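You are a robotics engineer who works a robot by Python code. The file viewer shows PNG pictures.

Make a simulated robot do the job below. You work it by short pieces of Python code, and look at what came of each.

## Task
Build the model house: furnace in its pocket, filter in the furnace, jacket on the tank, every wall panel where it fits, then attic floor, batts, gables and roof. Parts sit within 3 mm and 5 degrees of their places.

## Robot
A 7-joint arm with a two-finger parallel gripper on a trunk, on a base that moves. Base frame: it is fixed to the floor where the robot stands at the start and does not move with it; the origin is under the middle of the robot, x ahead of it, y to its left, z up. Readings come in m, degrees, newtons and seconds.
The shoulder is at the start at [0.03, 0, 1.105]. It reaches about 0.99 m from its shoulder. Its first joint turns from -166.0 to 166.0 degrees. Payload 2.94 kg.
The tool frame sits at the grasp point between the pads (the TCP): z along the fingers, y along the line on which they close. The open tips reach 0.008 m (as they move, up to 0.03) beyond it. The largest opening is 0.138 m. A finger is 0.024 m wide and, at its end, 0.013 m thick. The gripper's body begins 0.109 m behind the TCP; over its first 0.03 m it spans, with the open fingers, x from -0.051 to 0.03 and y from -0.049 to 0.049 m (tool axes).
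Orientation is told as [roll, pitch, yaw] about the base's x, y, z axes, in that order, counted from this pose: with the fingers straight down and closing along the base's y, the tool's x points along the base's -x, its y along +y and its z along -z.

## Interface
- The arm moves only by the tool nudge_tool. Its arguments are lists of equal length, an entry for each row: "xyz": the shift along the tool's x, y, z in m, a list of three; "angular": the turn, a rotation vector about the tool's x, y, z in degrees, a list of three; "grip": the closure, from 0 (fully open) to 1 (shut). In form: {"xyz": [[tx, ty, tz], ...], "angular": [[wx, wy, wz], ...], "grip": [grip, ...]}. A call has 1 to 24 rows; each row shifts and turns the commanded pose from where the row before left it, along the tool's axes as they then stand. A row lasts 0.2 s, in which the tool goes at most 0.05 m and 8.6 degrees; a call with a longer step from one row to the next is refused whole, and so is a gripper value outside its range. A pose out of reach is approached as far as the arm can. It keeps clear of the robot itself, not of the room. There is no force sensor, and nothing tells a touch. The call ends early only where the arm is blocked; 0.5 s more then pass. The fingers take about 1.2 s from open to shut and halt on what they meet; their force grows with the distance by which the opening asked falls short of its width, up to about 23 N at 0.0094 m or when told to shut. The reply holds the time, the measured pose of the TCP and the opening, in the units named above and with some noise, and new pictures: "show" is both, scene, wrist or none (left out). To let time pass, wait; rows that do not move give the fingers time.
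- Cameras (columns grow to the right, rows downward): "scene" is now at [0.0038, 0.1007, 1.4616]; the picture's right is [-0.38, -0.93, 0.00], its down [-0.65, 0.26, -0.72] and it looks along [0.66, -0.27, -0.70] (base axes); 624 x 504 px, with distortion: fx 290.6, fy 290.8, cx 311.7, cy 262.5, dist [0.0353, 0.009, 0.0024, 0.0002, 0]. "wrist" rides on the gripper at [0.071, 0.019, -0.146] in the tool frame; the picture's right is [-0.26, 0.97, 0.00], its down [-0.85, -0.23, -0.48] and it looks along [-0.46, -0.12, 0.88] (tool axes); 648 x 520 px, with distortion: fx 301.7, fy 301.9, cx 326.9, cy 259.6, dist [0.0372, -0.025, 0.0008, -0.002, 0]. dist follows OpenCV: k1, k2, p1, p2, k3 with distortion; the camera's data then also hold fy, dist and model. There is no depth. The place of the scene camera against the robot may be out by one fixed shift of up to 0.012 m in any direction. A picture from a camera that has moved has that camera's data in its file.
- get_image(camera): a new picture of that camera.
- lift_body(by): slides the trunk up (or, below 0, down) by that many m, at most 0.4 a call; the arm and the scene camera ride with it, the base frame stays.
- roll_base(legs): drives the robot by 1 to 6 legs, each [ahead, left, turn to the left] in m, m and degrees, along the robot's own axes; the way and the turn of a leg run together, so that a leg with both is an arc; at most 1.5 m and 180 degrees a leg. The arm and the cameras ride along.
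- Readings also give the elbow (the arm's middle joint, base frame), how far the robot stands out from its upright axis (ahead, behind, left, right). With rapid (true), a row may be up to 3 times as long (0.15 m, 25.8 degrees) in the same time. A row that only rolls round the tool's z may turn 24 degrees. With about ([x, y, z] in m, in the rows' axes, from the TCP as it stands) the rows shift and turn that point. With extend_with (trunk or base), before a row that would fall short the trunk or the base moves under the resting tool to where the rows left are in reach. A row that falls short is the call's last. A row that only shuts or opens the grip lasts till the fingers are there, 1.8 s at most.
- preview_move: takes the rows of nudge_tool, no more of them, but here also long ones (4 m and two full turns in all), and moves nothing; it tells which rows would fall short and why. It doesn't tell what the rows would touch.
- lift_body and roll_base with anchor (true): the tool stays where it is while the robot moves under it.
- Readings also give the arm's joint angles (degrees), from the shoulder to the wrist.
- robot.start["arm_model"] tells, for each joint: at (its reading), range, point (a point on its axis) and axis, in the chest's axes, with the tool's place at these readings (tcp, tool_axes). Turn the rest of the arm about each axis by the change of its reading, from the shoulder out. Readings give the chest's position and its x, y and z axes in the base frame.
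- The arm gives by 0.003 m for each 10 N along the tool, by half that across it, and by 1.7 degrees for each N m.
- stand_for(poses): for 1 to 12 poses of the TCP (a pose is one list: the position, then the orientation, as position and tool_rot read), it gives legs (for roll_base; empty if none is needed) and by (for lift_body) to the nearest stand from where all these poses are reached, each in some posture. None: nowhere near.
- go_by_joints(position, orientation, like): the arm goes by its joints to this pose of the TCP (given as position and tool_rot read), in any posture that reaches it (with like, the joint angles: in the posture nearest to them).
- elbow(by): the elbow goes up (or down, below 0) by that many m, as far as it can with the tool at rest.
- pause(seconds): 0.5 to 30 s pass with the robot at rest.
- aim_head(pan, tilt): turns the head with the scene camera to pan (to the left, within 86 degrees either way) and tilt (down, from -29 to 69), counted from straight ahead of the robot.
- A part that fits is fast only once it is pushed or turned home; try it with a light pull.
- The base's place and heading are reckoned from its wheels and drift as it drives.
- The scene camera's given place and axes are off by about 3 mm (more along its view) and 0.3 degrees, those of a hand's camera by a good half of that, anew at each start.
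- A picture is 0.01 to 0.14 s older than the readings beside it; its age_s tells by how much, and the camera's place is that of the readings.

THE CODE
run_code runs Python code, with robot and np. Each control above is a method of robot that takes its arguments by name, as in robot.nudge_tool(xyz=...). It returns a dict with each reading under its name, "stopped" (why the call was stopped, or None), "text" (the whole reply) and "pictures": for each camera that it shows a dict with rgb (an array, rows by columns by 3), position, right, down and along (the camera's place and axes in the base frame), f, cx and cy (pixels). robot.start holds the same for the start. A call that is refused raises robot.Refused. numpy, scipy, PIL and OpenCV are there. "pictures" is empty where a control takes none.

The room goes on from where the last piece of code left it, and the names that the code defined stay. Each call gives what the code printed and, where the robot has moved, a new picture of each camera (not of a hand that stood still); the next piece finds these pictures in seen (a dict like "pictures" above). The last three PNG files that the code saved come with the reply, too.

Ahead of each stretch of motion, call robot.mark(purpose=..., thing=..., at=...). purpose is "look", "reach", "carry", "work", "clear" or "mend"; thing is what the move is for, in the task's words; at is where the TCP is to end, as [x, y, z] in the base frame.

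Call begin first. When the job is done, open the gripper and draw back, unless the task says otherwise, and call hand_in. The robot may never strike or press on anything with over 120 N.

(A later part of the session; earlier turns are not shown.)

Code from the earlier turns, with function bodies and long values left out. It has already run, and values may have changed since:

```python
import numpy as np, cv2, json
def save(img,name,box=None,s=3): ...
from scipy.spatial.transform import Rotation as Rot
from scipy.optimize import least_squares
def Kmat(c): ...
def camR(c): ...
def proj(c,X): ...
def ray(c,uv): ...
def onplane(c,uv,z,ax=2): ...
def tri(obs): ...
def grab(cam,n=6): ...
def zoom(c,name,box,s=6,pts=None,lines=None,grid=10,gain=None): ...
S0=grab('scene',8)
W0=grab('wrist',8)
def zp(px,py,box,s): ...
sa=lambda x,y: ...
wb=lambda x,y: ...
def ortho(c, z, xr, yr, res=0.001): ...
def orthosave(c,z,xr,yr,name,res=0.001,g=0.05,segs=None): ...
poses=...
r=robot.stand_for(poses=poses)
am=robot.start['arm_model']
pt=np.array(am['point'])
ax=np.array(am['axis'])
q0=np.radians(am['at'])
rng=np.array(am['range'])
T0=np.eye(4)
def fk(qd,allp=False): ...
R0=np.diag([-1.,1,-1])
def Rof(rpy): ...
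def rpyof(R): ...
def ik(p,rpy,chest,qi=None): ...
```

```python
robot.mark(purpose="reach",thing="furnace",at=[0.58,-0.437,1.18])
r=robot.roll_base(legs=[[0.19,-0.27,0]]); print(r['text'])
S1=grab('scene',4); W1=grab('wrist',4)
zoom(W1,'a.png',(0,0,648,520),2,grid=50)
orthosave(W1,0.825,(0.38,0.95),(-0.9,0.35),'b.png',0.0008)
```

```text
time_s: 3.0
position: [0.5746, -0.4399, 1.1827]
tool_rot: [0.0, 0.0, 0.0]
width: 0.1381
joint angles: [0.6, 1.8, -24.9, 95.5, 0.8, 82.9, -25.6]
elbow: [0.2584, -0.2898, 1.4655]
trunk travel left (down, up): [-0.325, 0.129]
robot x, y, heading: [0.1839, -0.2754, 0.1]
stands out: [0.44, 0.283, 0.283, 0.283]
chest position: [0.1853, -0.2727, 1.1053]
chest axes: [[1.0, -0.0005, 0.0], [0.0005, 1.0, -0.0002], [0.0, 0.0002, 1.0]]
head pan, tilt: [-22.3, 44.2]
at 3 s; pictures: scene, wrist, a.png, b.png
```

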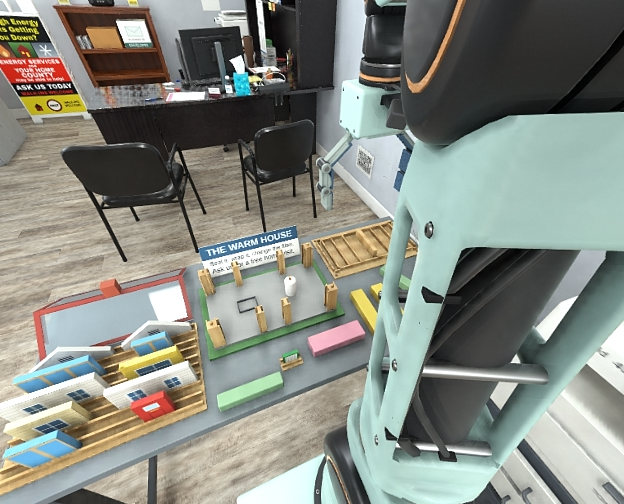

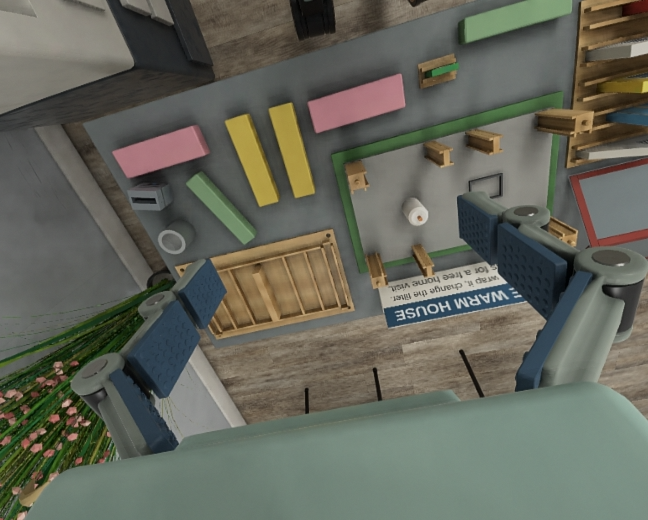

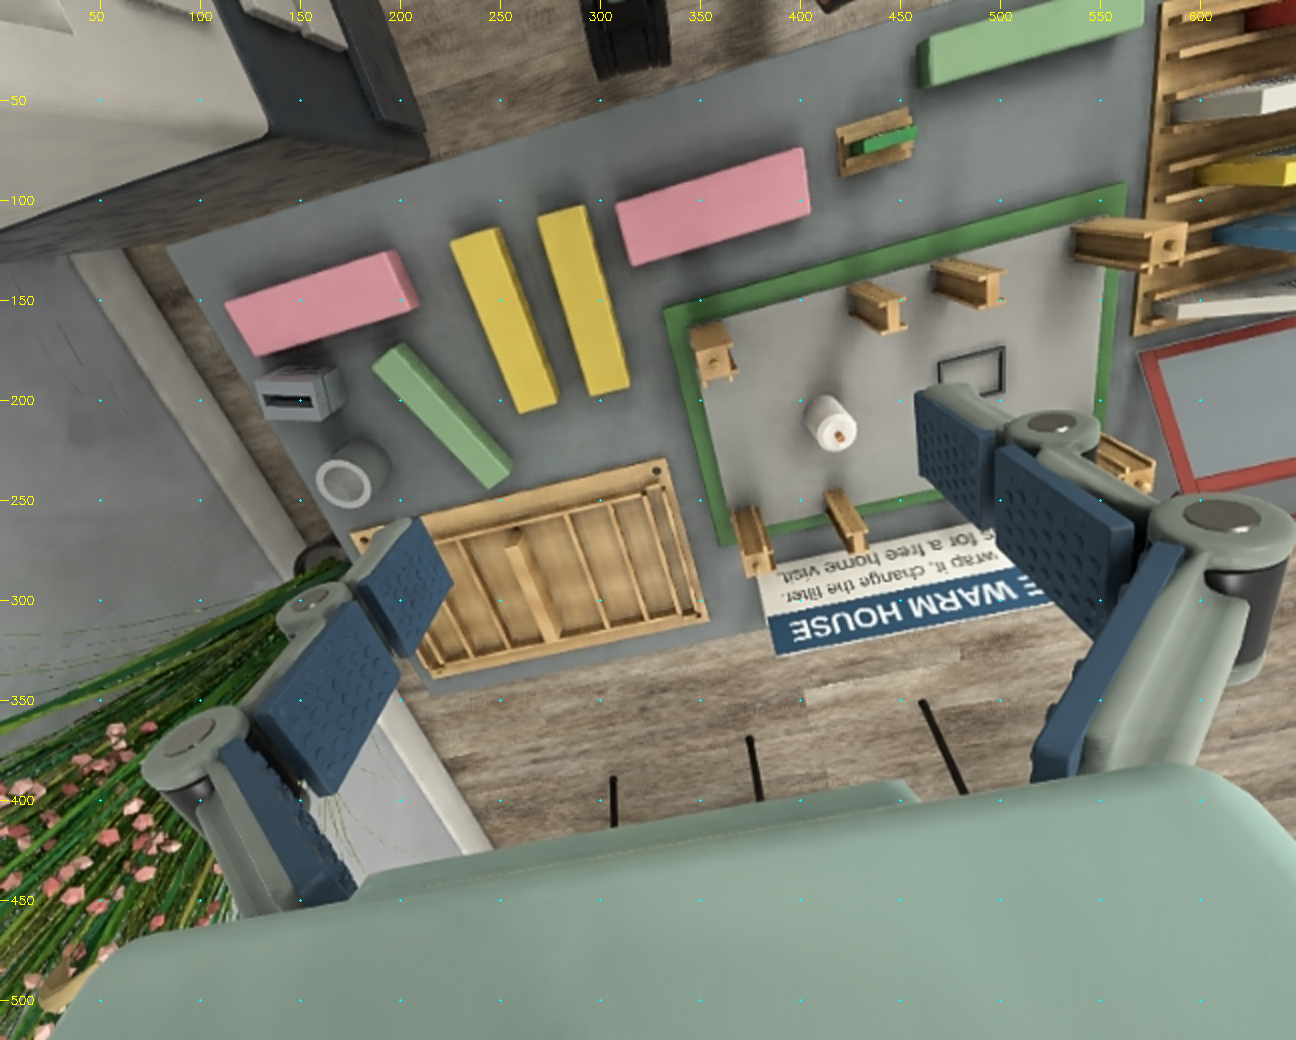

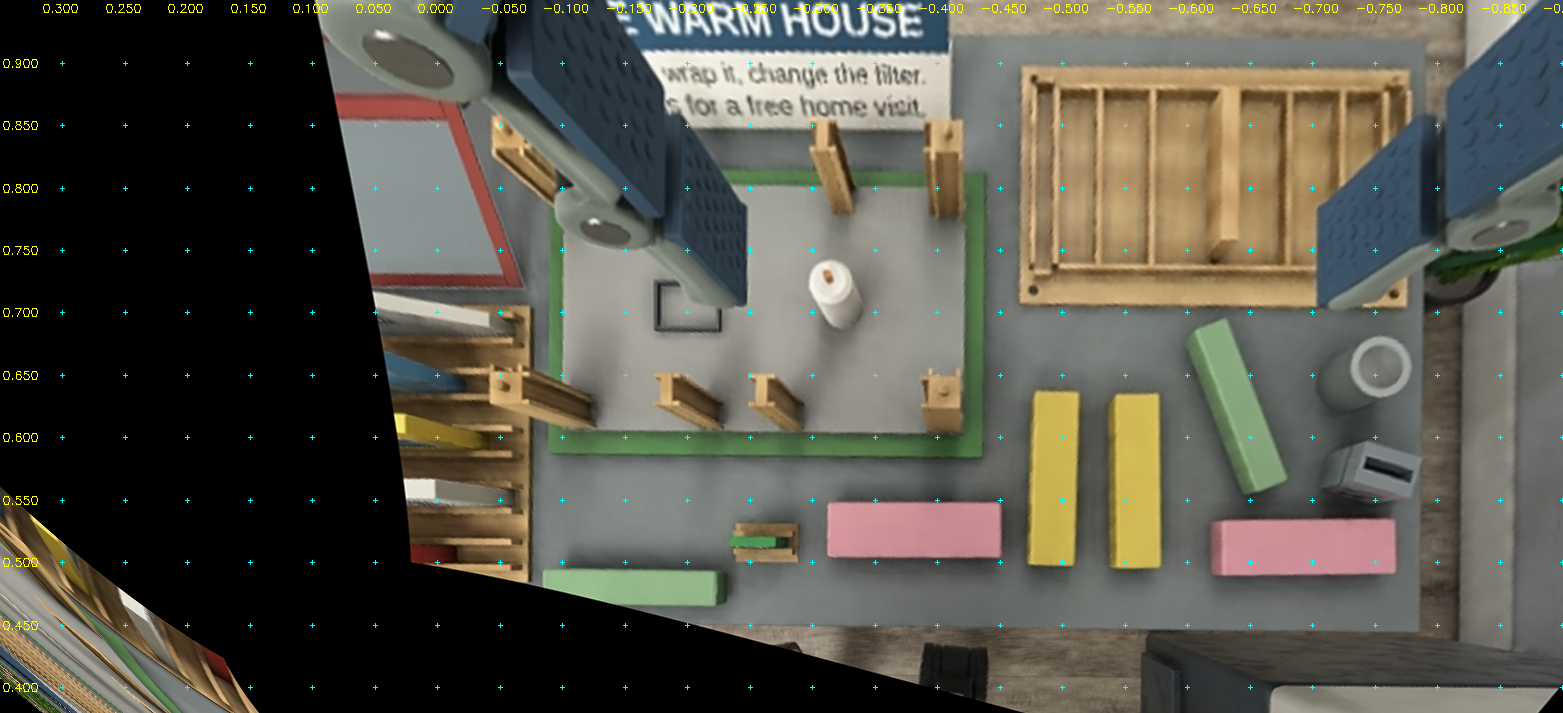

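```python
zoom(W1,'a.png',(105,140,215,270),10)
zoom(W0,'b.png',(40,270,140,370),10)
zoom(W1,'c.png',(330,40,600,300),5)
```

```text
at 3 s; pictures: a.png, b.png, c.png
```

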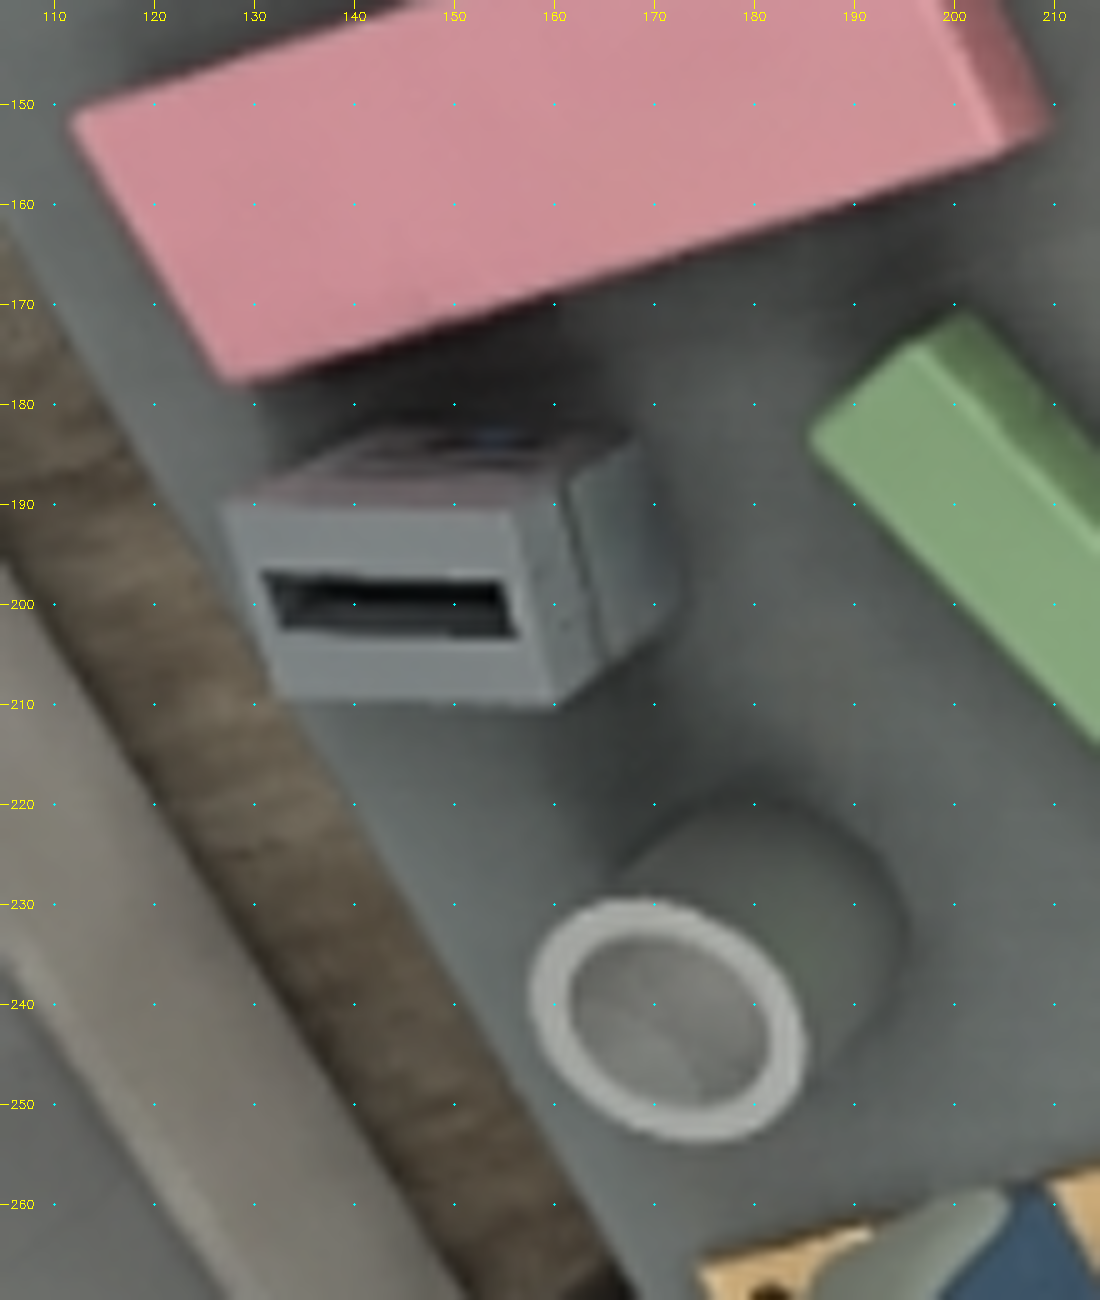

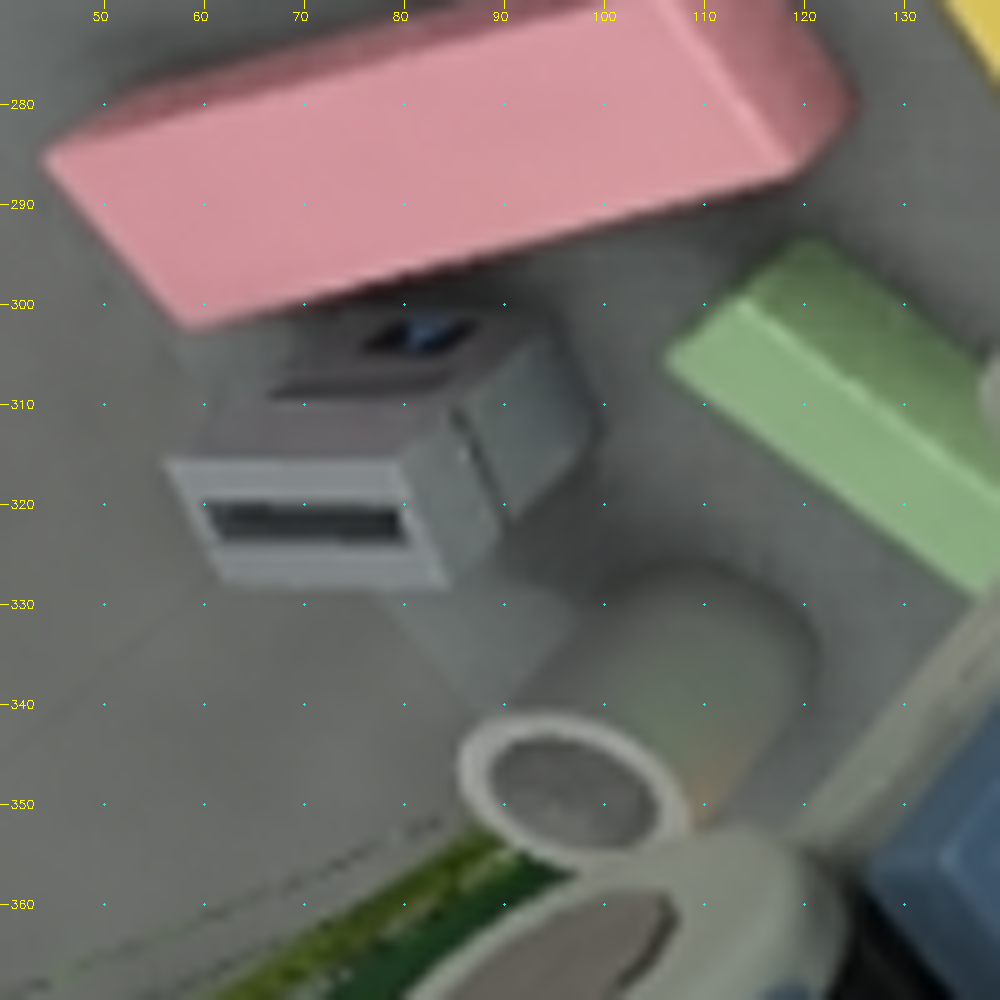

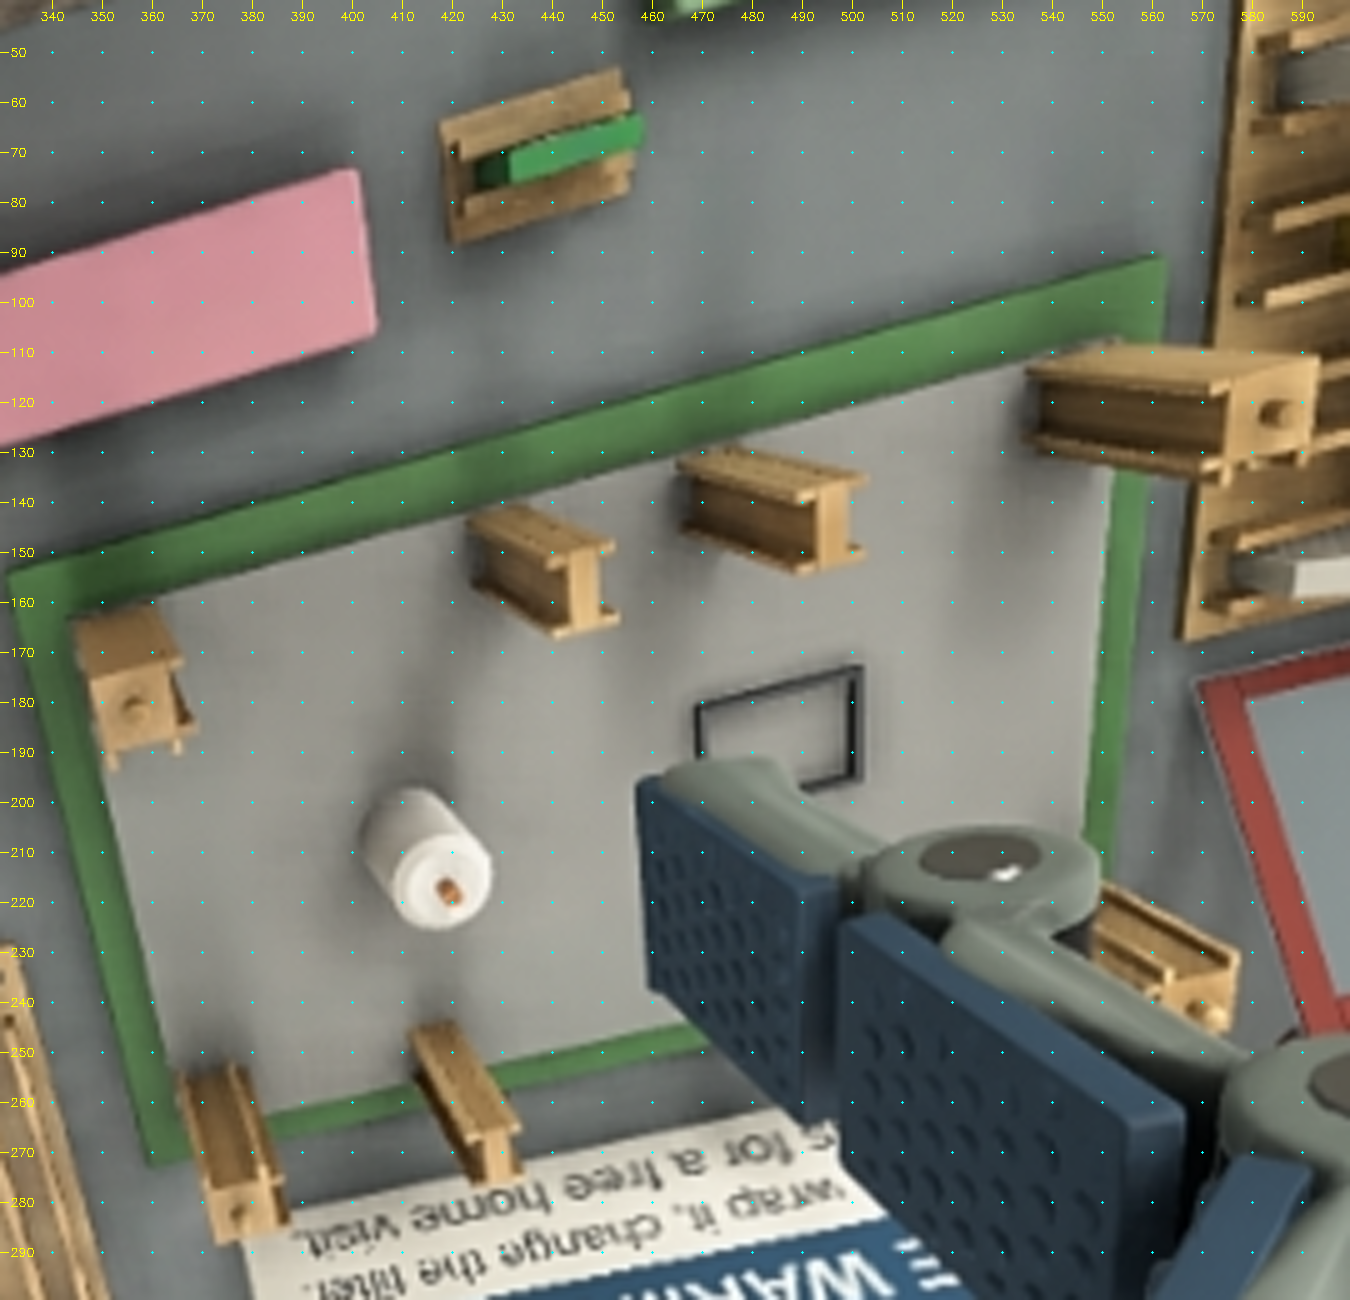

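```python
a=lambda x,y:zp(x,y,(105,140),10); b=lambda x,y:zp(x,y,(40,270),10); c=lambda x,y:zp(x,y,(330,40),5)
pairs={'fFR':(a(222,503),b(160,458)),'fFL':(a(508,512),b(398,462)),'fBL':(a(556,708),b(450,588)),'fBR':(a(282,698),b(222,580)),'fbotFL':(a(640,432),b(550,315)),'jack':(a(667,1019),b(572,795)),
'pinkTopFR':(a(66,118),b(40,155)),'pinkTopBR':(a(228,387),b(185,332)),
'tanktip':(c(452,897),wb(493,1020)),'pinFL':(c(1282,414),wb(1121,697)),'pinFR':(c(133,712),wb(116,918)),'pinBR':(c(238,1220),wb(325,1308)),'pinBL':(c(1212,1018),wb(1196,1140)),
'H1':(c(832,522),wb(742,771)),'H2':(c(583,591),wb(528,818)),'H3':(c(497,1156),wb(570,1243)),'pockFL':(c(862,665),wb(918,764)),'pockFR':(c(695,705),wb(770,796)),'greenFL':(c(1165,256),wb(1138,438)),'greenFR':(c(8,576),wb(88,680)),'filt':(c(578,147),wb(526,411))}
for k,(u,v) in pairs.items():
    X,e=tri([(W1,u),(W0,v)]); print(k,X.round(4),e)
```

```text
fFR [ 0.5493 -0.7609  0.8488] [[-0.3, -0.2], [0.3, 0.1]]
fFL [ 0.5628 -0.7189  0.8474] [[0.1, 0.1], [-0.1, -0.0]]
fBL [ 0.5937 -0.7288  0.8474] [[-0.2, -0.1], [0.2, 0.0]]
fBR [ 0.5803 -0.7713  0.8473] [[-0.6, -0.3], [0.5, 0.1]]
fbotFL [ 0.5615 -0.7193  0.8006] [[-0.2, -0.1], [0.2, 0.1]]
jack [ 0.6493 -0.7394  0.8475] [[-0.1, -0.0], [0.1, 0.0]]
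pinkTopFR [ 0.4918 -0.7684  0.8221] [[-0.1, -0.0], [0.1, 0.0]]
pinkTopBR [ 0.5351 -0.7667  0.824 ] [[-0.3, -0.1], [0.2, 0.1]]
tanktip [ 0.7064 -0.3231  0.88  ] [[0.1, 0.1], [-0.0, -0.0]]
pinFL [ 0.6207 -0.1068  0.9011] [[-0.1, -0.1], [0.1, 0.1]]
pinFR [ 0.6165 -0.4081  0.9055] [[0.0, 0.0], [-0.0, -0.0]]
pinBR [ 0.7934 -0.4103  0.903 ] [[0.5, 0.6], [-0.4, -0.5]]
pinBL [ 0.7941 -0.1102  0.9052] [[-0.8, -0.7], [0.5, 0.6]]
H1 [ 0.6189 -0.2168  0.898 ] [[0.3, 0.2], [-0.2, -0.2]]
H2 [ 0.6193 -0.2819  0.8973] [[0.2, 0.2], [-0.1, -0.1]]
H3 [ 0.7948 -0.323   0.8958] [[0.1, 0.1], [-0.1, -0.1]]
pockFL [ 0.688  -0.1705  0.8188] [[-0.1, -0.1], [0.1, 0.1]]
pockFR [ 0.6878 -0.2232  0.8179] [[0.2, 0.2], [-0.1, -0.1]]
greenFL [ 0.5911 -0.0776  0.8075] [[-0.1, -0.1], [0.1, 0.1]]
greenFR [ 0.588  -0.4356  0.8075] [[-0.2, -0.2], [0.2, 0.1]]
filt [ 0.5173 -0.2554  0.8395] [[0.5, 0.5], [-0.4, -0.3]]
at 3 s; pictures: none, as the robot has not moved
```

```python
from scipy.spatial.transform import Slerp
class St: pass
st=St(); st.p=np.array([0.5746,-0.4395,1.1823]); st.R=Rof([0,0,0.03]); st.g=0.0; st.last=r
LOG=[]
def gw(w): return float(np.clip(1-w/0.138,0,1))
def smoothpath(pts,rad):
    pts=[np.array(p,float) for p in pts]; out=[pts[0]]
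    for i in range(1,len(pts)-1):
        a,b,c=pts[i-1],pts[i],pts[i+1]
        rr=rad[i-1] if np.ndim(rad) else rad
        ra=min(rr,np.linalg.norm(b-a)*(0.98 if i==1 else 0.49)); rc=min(rr,np.linalg.norm(c-b)*(0.98 if i==len(pts)-2 else 0.49))
        A=b+(a-b)/np.linalg.norm(a-b)*ra; C=b+(c-b)/np.linalg.norm(c-b)*rc
        for t in np.linspace(0,1,15): out.append((1-t)**2*A+2*t*(1-t)*b+t*t*C)
    out.append(pts[-1]); return np.array(out)
def plan(wps,rpy=None,w=None,g=None,v=0.04,v0=0.012,v1=0.008,acc=0.012,rad=0.04,rot=(0,1),gr=(0,0.7),wmax=7.5,R=None):
    P=smoothpath([st.p]+list(wps),rad); s=np.r_[0,np.cumsum(np.linalg.norm(np.diff(P,axis=0),axis=1))]; L=s[-1]
    R1=R if R is not None else (st.R if rpy is None else Rof(rpy)); rv=Rot.from_matrix(R1@st.R.T).as_rotvec(); ang=np.degrees(np.linalg.norm(rv))
    g1=st.g if (w is None and g is None) else (gw(w) if g is None else g)
    def fr(u,ab):
        x=np.clip((u-ab[0])/(ab[1]-ab[0]),0,1); return 0.5*x+0.5*x*x*(3-2*x)
    for n in range(1,80):
        i=np.arange(n); sp=np.minimum(np.minimum(v0+acc*i,v1+acc*(n-1-i)),v)
        if sp.sum()<L-1e-9: continue
        u=np.cumsum(sp)/sp.sum(); f=np.r_[0,fr(u,rot)]
        if ang*np.diff(f).max()<=wmax: break
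    xyz=[];an=[];gg=[];p=st.p.copy();Rc=st.R.copy()
    for k in range(n):
        q=np.array([np.interp(u[k]*L,s,P[:,j]) for j in range(3)]); Rn=Rot.from_rotvec(rv*f[k+1]).as_matrix()@st.R
        xyz.append((Rc.T@(q-p)).tolist()); an.append(np.degrees(Rot.from_matrix(Rc.T@Rn).as_rotvec()).tolist())
        gg.append(float(st.g+(g1-st.g)*np.clip((u[k]-gr[0])/(gr[1]-gr[0]),0,1))); p=q;Rc=Rn
    return xyz,an,gg,p,Rc
def show(r):
    print('t',r['time_s'],'pos',r['position'],'rot',r['tool_rot'],'w',r['width'],'stop',r['stopped'],'| cmd',st.p.round(4),rpyof(st.R).round(2),'q',r['joint angles'],'chest',r['chest position'])
def run(xyz,an,gg,p,Rc,pic='none'):
    for k in range(0,len(xyz),24):
        r=robot.nudge_tool(xyz=xyz[k:k+24],angular=an[k:k+24],grip=gg[k:k+24],show=pic); st.last=r
        if r['stopped']:
            print('STOPPED',r['text']); st.p=np.array(r['position']); st.R=Rof(r['tool_rot']); st.g=gg[min(k+23,len(gg)-1)]; raise RuntimeError('stopped')
    st.p=p;st.R=Rc;st.g=gg[-1]; LOG.append((st.p.copy(),st.R.copy(),{k:v for k,v in r.items() if k!='pictures'})); show(r); return r
def go(wps,**k):
    pl=plan(wps,**k); print('rows',len(pl[0])); return run(*pl)
def prev(wps,**k):
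    xyz,an,gg,p,Rc=plan(wps,**k); print('rows',len(xyz)); r=robot.preview_move(xyz=xyz[:24],angular=an[:24],grip=gg[:24]); print(r['text'])
def grip(w=None,g=None):
    g=gw(w) if g is None else g
    return run([[0,0,0]],[[0,0,0]],[g],st.p,st.R)
def snap(n=3,cam='wrist'):
    c=grab(cam,n); c['cmd']=(st.p.copy(),st.R.copy()); c['read']=(np.array(st.last['position']),np.array(st.last['tool_rot']),st.last['width']); return c
print(W1['position'],camR(W1),camR(W0))
tgt=[0.5715,-0.745,0.905]
prev([[0.5715,-0.745,0.97],tgt],rpy=[0,0,-17.8],w=0.075,rad=0.06)
```

```text
[ 0.5032 -0.4201  1.328 ] [[ 2.61962876e-01  9.65077718e-01  6.70805366e-04]
 [ 8.48120466e-01 -2.30547296e-01  4.77011131e-01]
 [ 4.60507466e-01 -1.24390284e-01 -8.78896997e-01]] [[ 2.62129571e-01  9.65032649e-01 -2.74816824e-04]
 [ 8.48693144e-01 -2.30392970e-01  4.76066200e-01]
 [ 4.59356110e-01 -1.25024264e-01 -8.79409403e-01]]
rows 14
every row is in reach
at 3 s; pictures: scene, wrist
```

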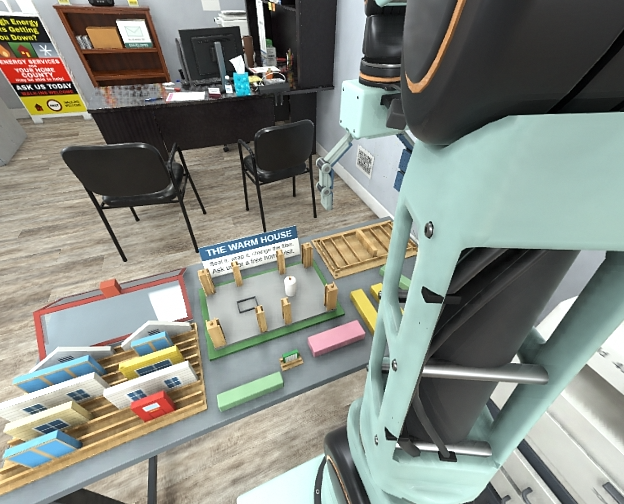

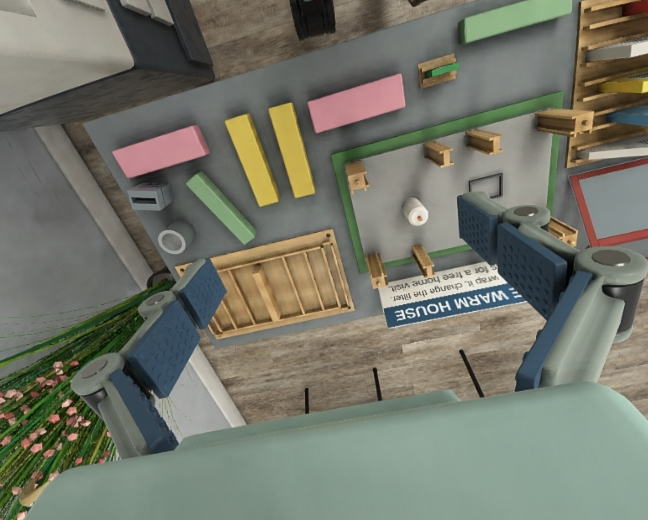

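```python
robot.mark(purpose="reach",thing="furnace",at=[0.5715,-0.745,0.85])
go([[0.5715,-0.745,0.97],tgt],rpy=[0,0,-17.8],w=0.075,rad=0.06)
W2=snap(); S2=snap(3,'scene')
print(W2['position'],camR(W2))
zoom(W2,'a.png',(0,0,648,520),2,grid=50)
```

```text
rows 14
t 6.3 pos [0.5712, -0.7454, 0.9054] rot [-0.1, 0.1, -18.0] w 0.0747 stop None | cmd [ 0.5715 -0.745   0.905 ] [  0.    0.  -17.8] q [35.0, 48.2, -29.5, 77.5, 24.7, 60.6, -50.4] chest [0.1837, -0.2733, 1.1039]
[ 0.5099 -0.7058  1.0525] [[ 0.54804071  0.8364441  -0.00355667]
 [ 0.73699724 -0.48086315  0.47497969]
 [ 0.39558368 -0.26292946 -0.87998957]]
at 6 s; pictures: scene, wrist, a.png
```

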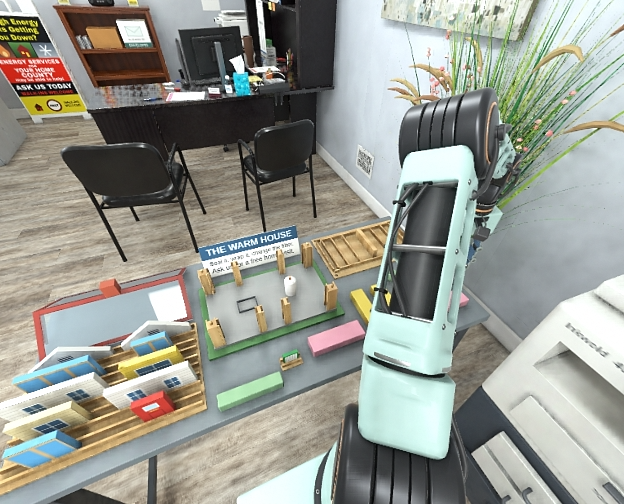

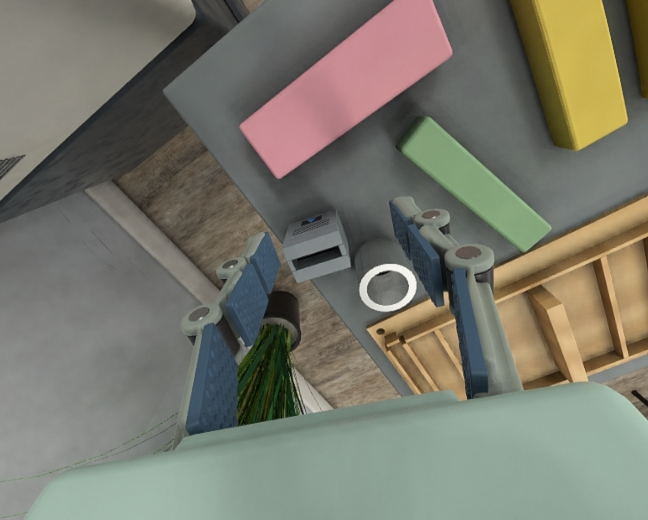

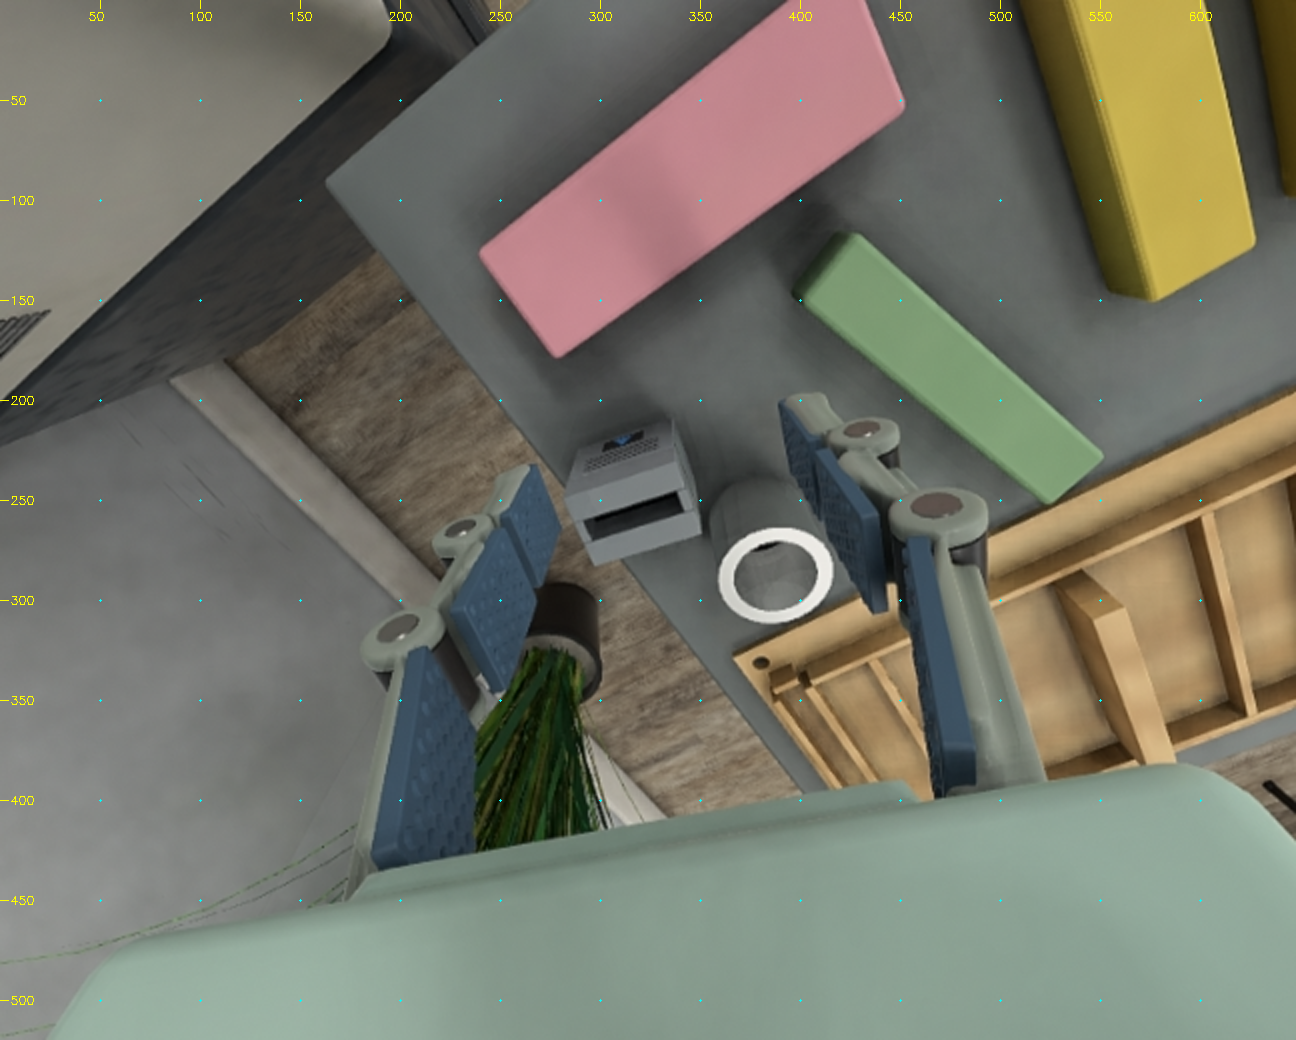

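```python
zoom(W2,'a.png',(270,195,430,320),9)
zoom(W2,'b.png',(170,210,300,440),6)
zoom(W2,'c.png',(380,180,530,410),6)
```

```text
at 6 s; pictures: a.png, b.png, c.png
```

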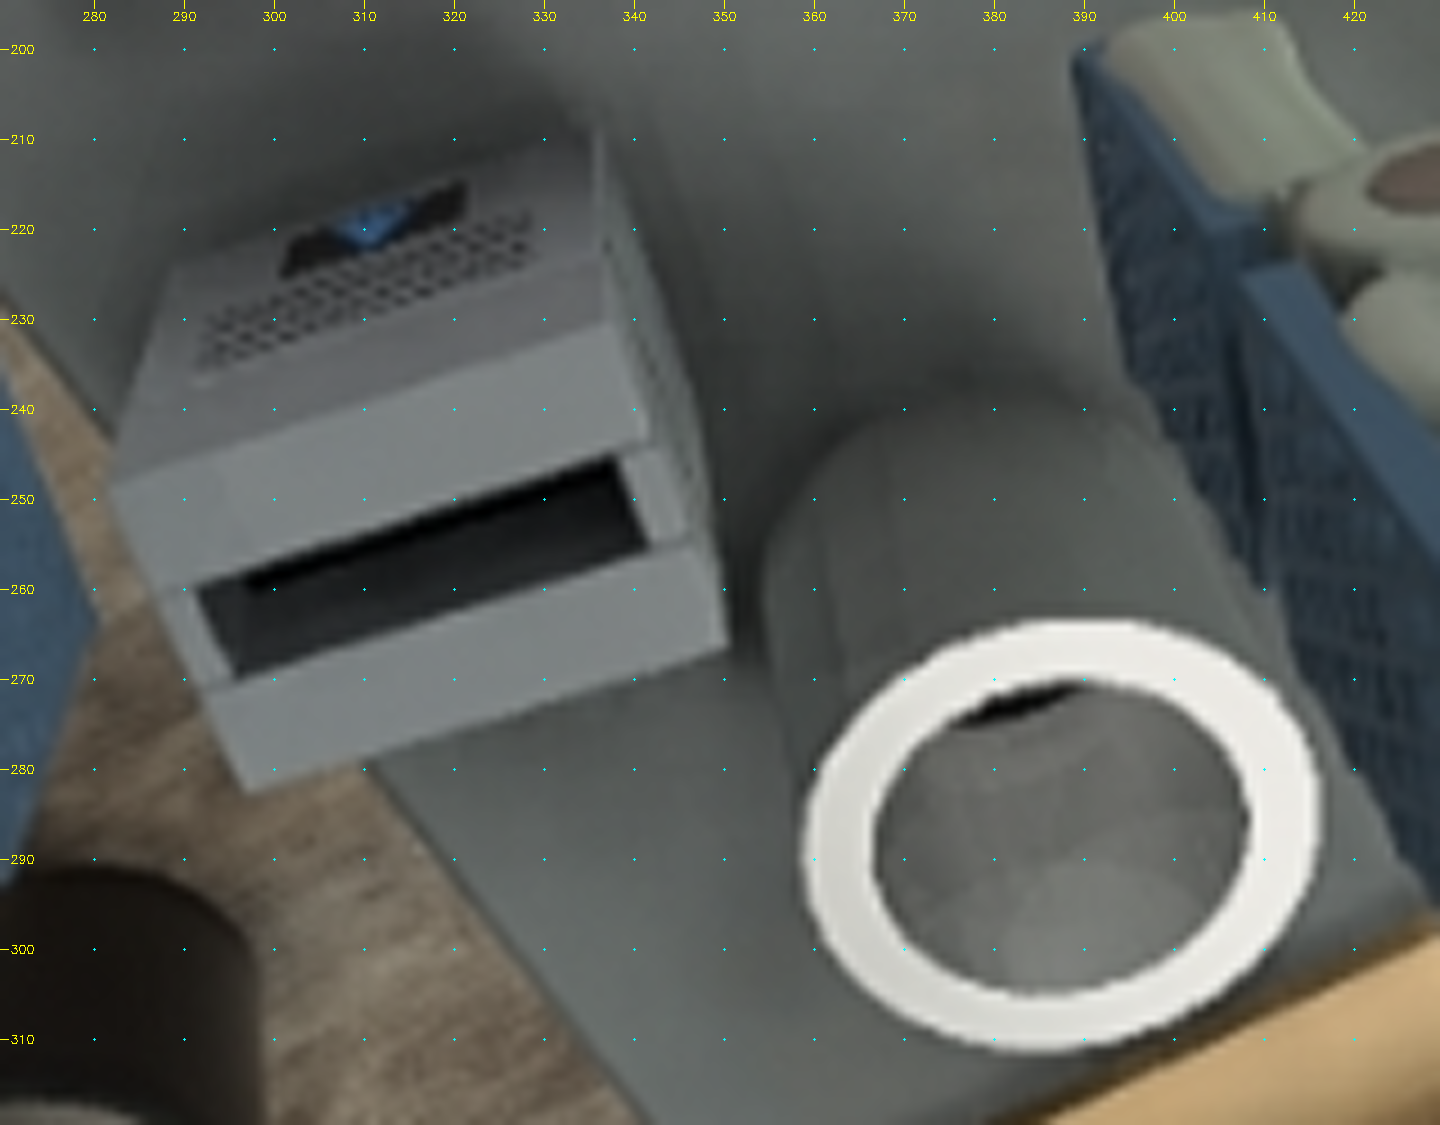

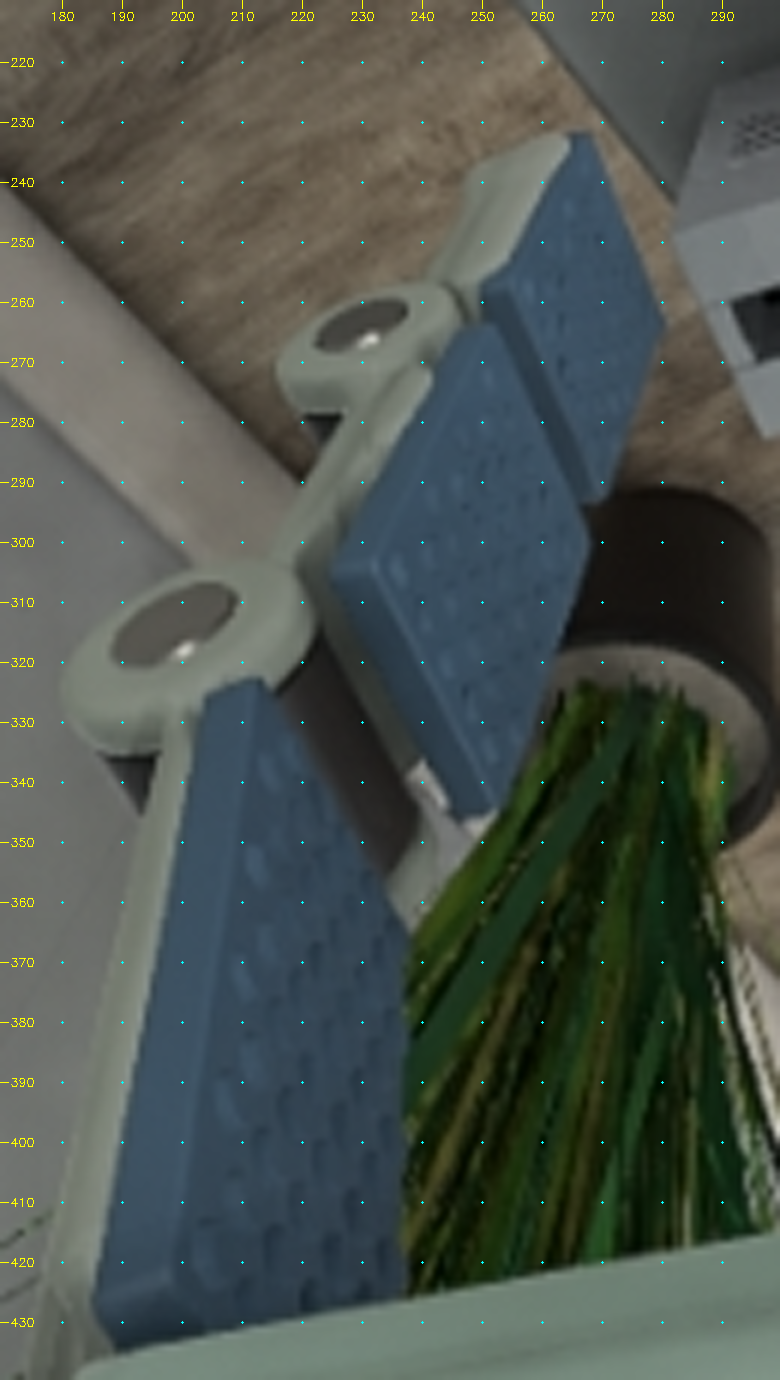

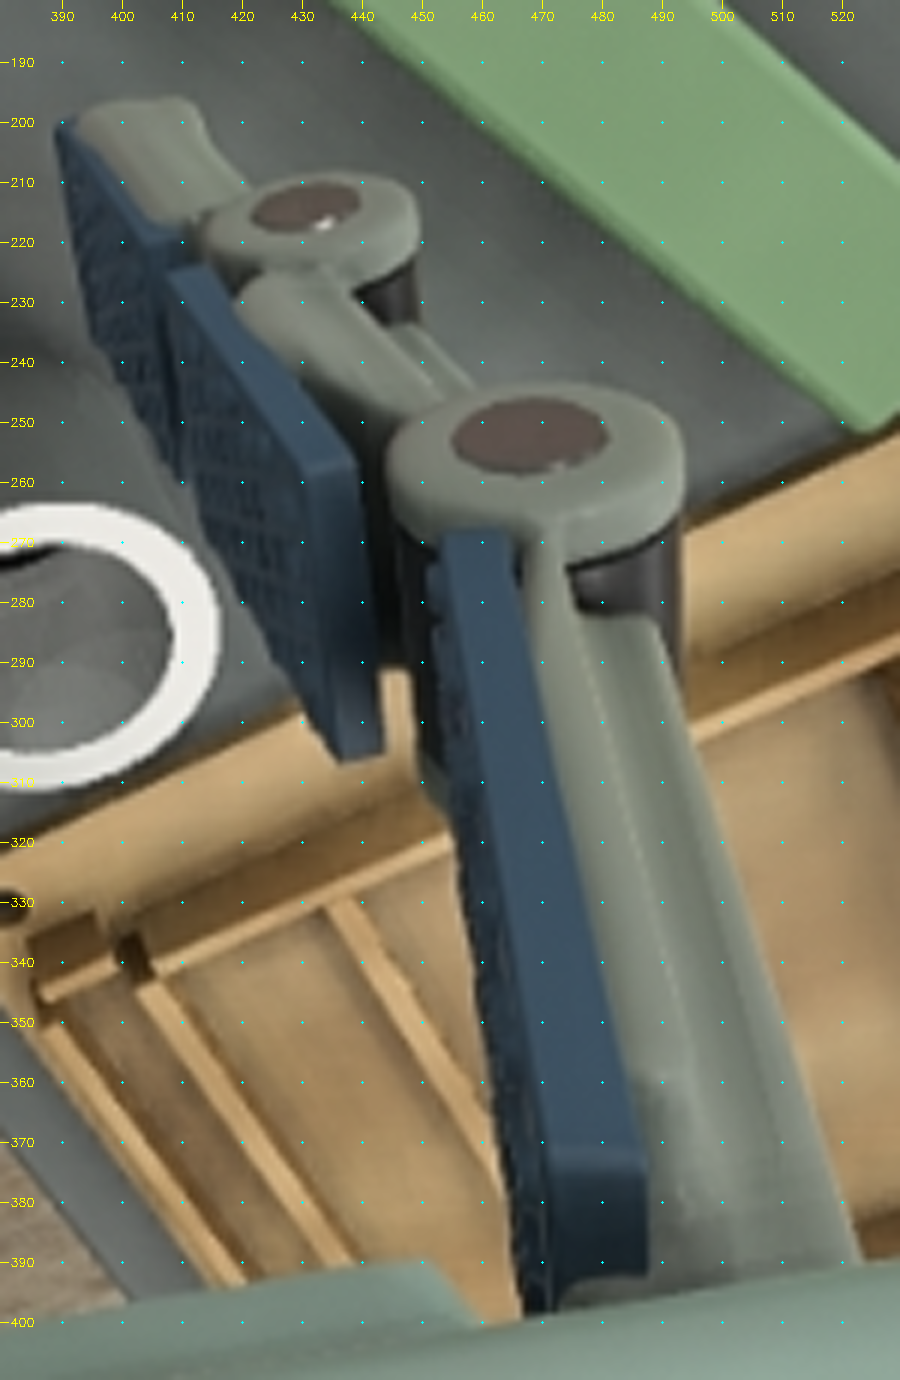

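```python
for cam,p,rp in [(W0,robot.start['position'],robot.start['tool_rot']),(W1,[0.5746,-0.4399,1.1827],[0,0,0]),(W2,W2['read'][0],W2['read'][1]),(W2,W2['cmd'][0],rpyof(W2['cmd'][1]))]:
    R=Rof(rp); print((R.T@(cam['position']-p)).round(4),(camR(cam)@R).round(4).tolist())
Rct=camR(W0)@Rof([0,0,0])
CT=dict(W2); CT['position']=np.array([0.0709,0.0195,-0.146]); CT['right'],CT['down'],CT['along']=Rct
b=lambda x,y:zp(x,y,(170,210),6); c=lambda x,y:zp(x,y,(380,180),6); a=lambda x,y:zp(x,y,(270,195),9)
for k,uv in {'Ltip':b(590,132),'Lpadbase':b(502,285),'Ltipouter':b(470,178),'Lknuck':b(362,325),'Lknuckout':b(277,375),'Lmid0':b(495,325),'Lmid1':b(372,565),'Lk2':b(175,622),'Lk2out':b(62,690),'Rtip':c(55,122),'Rpadbase':c(148,242),'Rtipout':c(198,105),'Rknuck':c(307,208),'Rknuckout':c(420,220),'Rmid0':c(170,275),'Rmid1':c(310,470),'Rk2':c(530,435),'Rk2out':c(685,445)}.items():
    print(k,onplane(CT,uv,0.012,0).round(4))
print('far',onplane(CT,b(665,322),-0.012,0).round(4),onplane(CT,c(95,365),-0.012,0).round(4), onplane(CT,b(608,497),-0.012,0).round(4))
print('open', [onplane(CT,zp(x,y,(330,40),5),0.012,0).round(4) for x,y in [(636,780),(800,880)]],onplane(CT,zp(760,358,(20,170),4),0.012,0).round(4))
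a1=lambda x,y:zp(x,y,(105,140),10)
F=[]
for k,u,v in [('FR',a1(222,503),a(106,486)),('FL',a1(508,512),a(608,322)),('BL',a1(556,708),a(730,645)),('BR',a1(282,698),a(248,795))]:
    X,e=tri([(W1,u),(W2,v)]); print(k,X.round(4),e, onplane(W2,v,0.848).round(4)); F.append(onplane(W2,v,0.848))
print(np.mean(F,0))
```

```text
[ 0.0706  0.0204 -0.1452] [[-0.2621, 0.965, 0.0003], [-0.8487, -0.2304, -0.4761], [-0.4594, -0.125, 0.8794]]
[ 0.0714  0.0198 -0.1453] [[-0.262, 0.9651, -0.0007], [-0.8481, -0.2305, -0.477], [-0.4605, -0.1244, 0.8789]]
[ 0.0708  0.0185 -0.147 ] [[-0.2627, 0.9649, 0.0014], [-0.8487, -0.2304, -0.4761], [-0.459, -0.1263, 0.8794]]
[ 0.0706  0.0185 -0.1475] [[-0.2661, 0.9639, 0.0036], [-0.8487, -0.2325, -0.475], [-0.457, -0.1294, 0.88]]
Ltip [ 0.012  -0.0326  0.019 ]
Lpadbase [ 0.012  -0.0348 -0.0121]
Ltipouter [ 0.012  -0.0442  0.0147]
Lknuck [ 0.012  -0.0469 -0.0132]
Lknuckout [ 0.012  -0.0526 -0.0188]
Lmid0 [ 0.012  -0.0337 -0.0194]
Lmid1 [ 0.012  -0.0348 -0.0506]
Lk2 [ 0.012 -0.048 -0.052]
Lk2out [ 0.012  -0.0537 -0.0568]
Rtip [0.012  0.0396 0.02  ]
Rpadbase [ 0.012   0.0411 -0.0123]
Rtipout [0.012  0.0517 0.0147]
Rknuck [ 0.012   0.0531 -0.0133]
Rknuckout [ 0.012   0.0592 -0.0203]
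Rmid0 [ 0.012   0.0412 -0.0192]
Rmid1 [ 0.012   0.0421 -0.0507]
Rk2 [ 0.012   0.0542 -0.0523]
Rk2out [ 0.012   0.0607 -0.0568]
far [-0.012  -0.0338  0.0227] [-0.012   0.0389  0.0162] [-0.012  -0.0347 -0.0095]
open [array([0.012 , 0.0701, 0.001 ]), array([ 0.012 ,  0.0721, -0.0288])] [ 0.012  -0.0626 -0.0007]
FR [ 0.5635 -0.7821  0.8389] [[-3.4, 9.7], [1.2, -22.3]] [ 0.5751 -0.7905  0.848 ]
FL [ 0.5785 -0.743   0.8269] [[-1.8, 9.2], [-0.8, -20.4]] [ 0.5856 -0.7473  0.848 ]
BL [ 0.6068 -0.7462  0.8405] [[-3.5, 8.2], [1.9, -19.3]] [ 0.6169 -0.7546  0.848 ]
BR [ 0.59   -0.7812  0.8554] [[-5.5, 8.4], [5.0, -21.1]] [ 0.6065 -0.7986  0.848 ]
[ 0.59601655 -0.77274624  0.848     ]
at 6 s; pictures: none, as the robot has not moved
```

```python
print(proj(W2,[[0.4918,-0.7684,0.8221],[0.5351,-0.7667,0.824],[0.6493,-0.7394,0.8475],[0.5715,-0.745,0.848]]))
for k,u,v in [('pinkFR',a1(66,118),(240,127)),('pinkBR',a1(228,387),(278,179)),('tablecorner',(83,123),(163,91)),('jack',a1(667,1019),(387.5,287)),('hole',(182.5,269),(380.5,331.5))]:
    X,e=tri([(W1,u),(W2,v)]); print(k,X.round(4),e)
print({k:v for k,v in W2.items() if k!='rgb'})
print(a(106,486),a1(222,503), proj(W1,[0.5493,-0.7609,0.8488]))
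r=robot.get_image(camera='wrist'); print({k:v for k,v in r['pictures']['wrist'].items() if k!='rgb'})
```

```text
[[238.51808355 126.56430894]
 [278.41411993 178.65871277]
 [387.45599764 286.22992287]
 [329.27405386 213.32367009]]
pinkFR [ 0.4923 -0.7675  0.823 ] [[0.2, 0.2], [-0.4, -0.4]]
pinkBR [ 0.5354 -0.7676  0.8222] [[-0.0, -0.1], [0.1, 0.1]]
tablecorner [ 0.441  -0.8073  0.7917] [[-0.4, -0.2], [0.8, 0.4]]
jack [ 0.6496 -0.7395  0.8476] [[-0.1, 0.2], [0.0, -0.4]]
hole [ 0.724  -0.7784  0.8043] [[-0.5, 0.7], [0.3, -1.6]]
{'position': array([ 0.5099, -0.7058,  1.0525]), 'right': array([ 0.548 ,  0.8364, -0.0036]), 'down': array([ 0.737 , -0.4809,  0.475 ]), 'along': array([ 0.3956, -0.2629, -0.88  ]), 'f': 301.7, 'cx': 326.9, 'cy': 259.6, 'fy': 301.9, 'dist': array([ 0.0372, -0.025 ,  0.0008, -0.002 ,  0.    ]), 'model': 'radial', 'age_s': 0.037, 'spread': array([0., 0., 0.]), 'cmd': (array([ 0.5715, -0.745 ,  0.905 ]), array([[-0.95212939,  0.3056953 ,  0.        ],
       [ 0.3056953 ,  0.95212939,  0.        ],
       [ 0.        ,  0.        , -1.        ]])), 'read': (array([ 0.5712, -0.7454,  0.9054]), array([ -0.1,   0.1, -18. ]), 0.0747)}
(281.3333333333333, 248.55555555555554) (126.75, 189.85) [126.40910497 189.65308695]
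{'position': array([ 0.5099, -0.7058,  1.0525]), 'right': array([ 0.548 ,  0.8364, -0.0036]), 'down': array([ 0.737 , -0.4809,  0.475 ]), 'along': array([ 0.3956, -0.2629, -0.88  ]), 'f': 301.7, 'cx': 326.9, 'cy': 259.6, 'fy': 301.9, 'dist': array([ 0.0372, -0.025 ,  0.0008, -0.002 ,  0.    ]), 'model': 'radial', 'age_s': 0.037}
at 6 s; pictures: none, as the robot has not moved
```

```python
print(S1['position'],S2['position'],camR(S1).round(4),camR(S2).round(4))
print('bottom',onplane(W2,[a(168,268),a(600,130)],0.80).round(4))
print('edge',onplane(W2,[(200,138),(340,297)],0.80).round(4))
d=np.abs(S1['rgb'].astype(int)-S2['rgb'].astype(int)).max(2)
zoom(np.clip(d*4,0,255).astype(np.uint8)[...,None].repeat(3,2),'a.png',(0,200,500,504),3,grid=50)
zoom(S2,'b.png',(420,180,540,340),6)
```

```text
[ 0.1886 -0.1724  1.4615] [ 0.1887 -0.1729  1.4607] [[-3.792e-01 -9.253e-01  2.000e-04]
 [-6.451e-01  2.642e-01 -7.170e-01]
 [ 6.634e-01 -2.720e-01 -6.971e-01]] [[-0.3792 -0.9253 -0.    ]
 [-0.645   0.2644 -0.717 ]
 [ 0.6635 -0.2719 -0.6971]]
bottom [[ 0.5746 -0.7906  0.8   ]
 [ 0.586  -0.747   0.8   ]]
edge [[ 0.4801 -0.8048  0.8   ]
 [ 0.6669 -0.7938  0.8   ]]
at 6 s; pictures: a.png, b.png
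```

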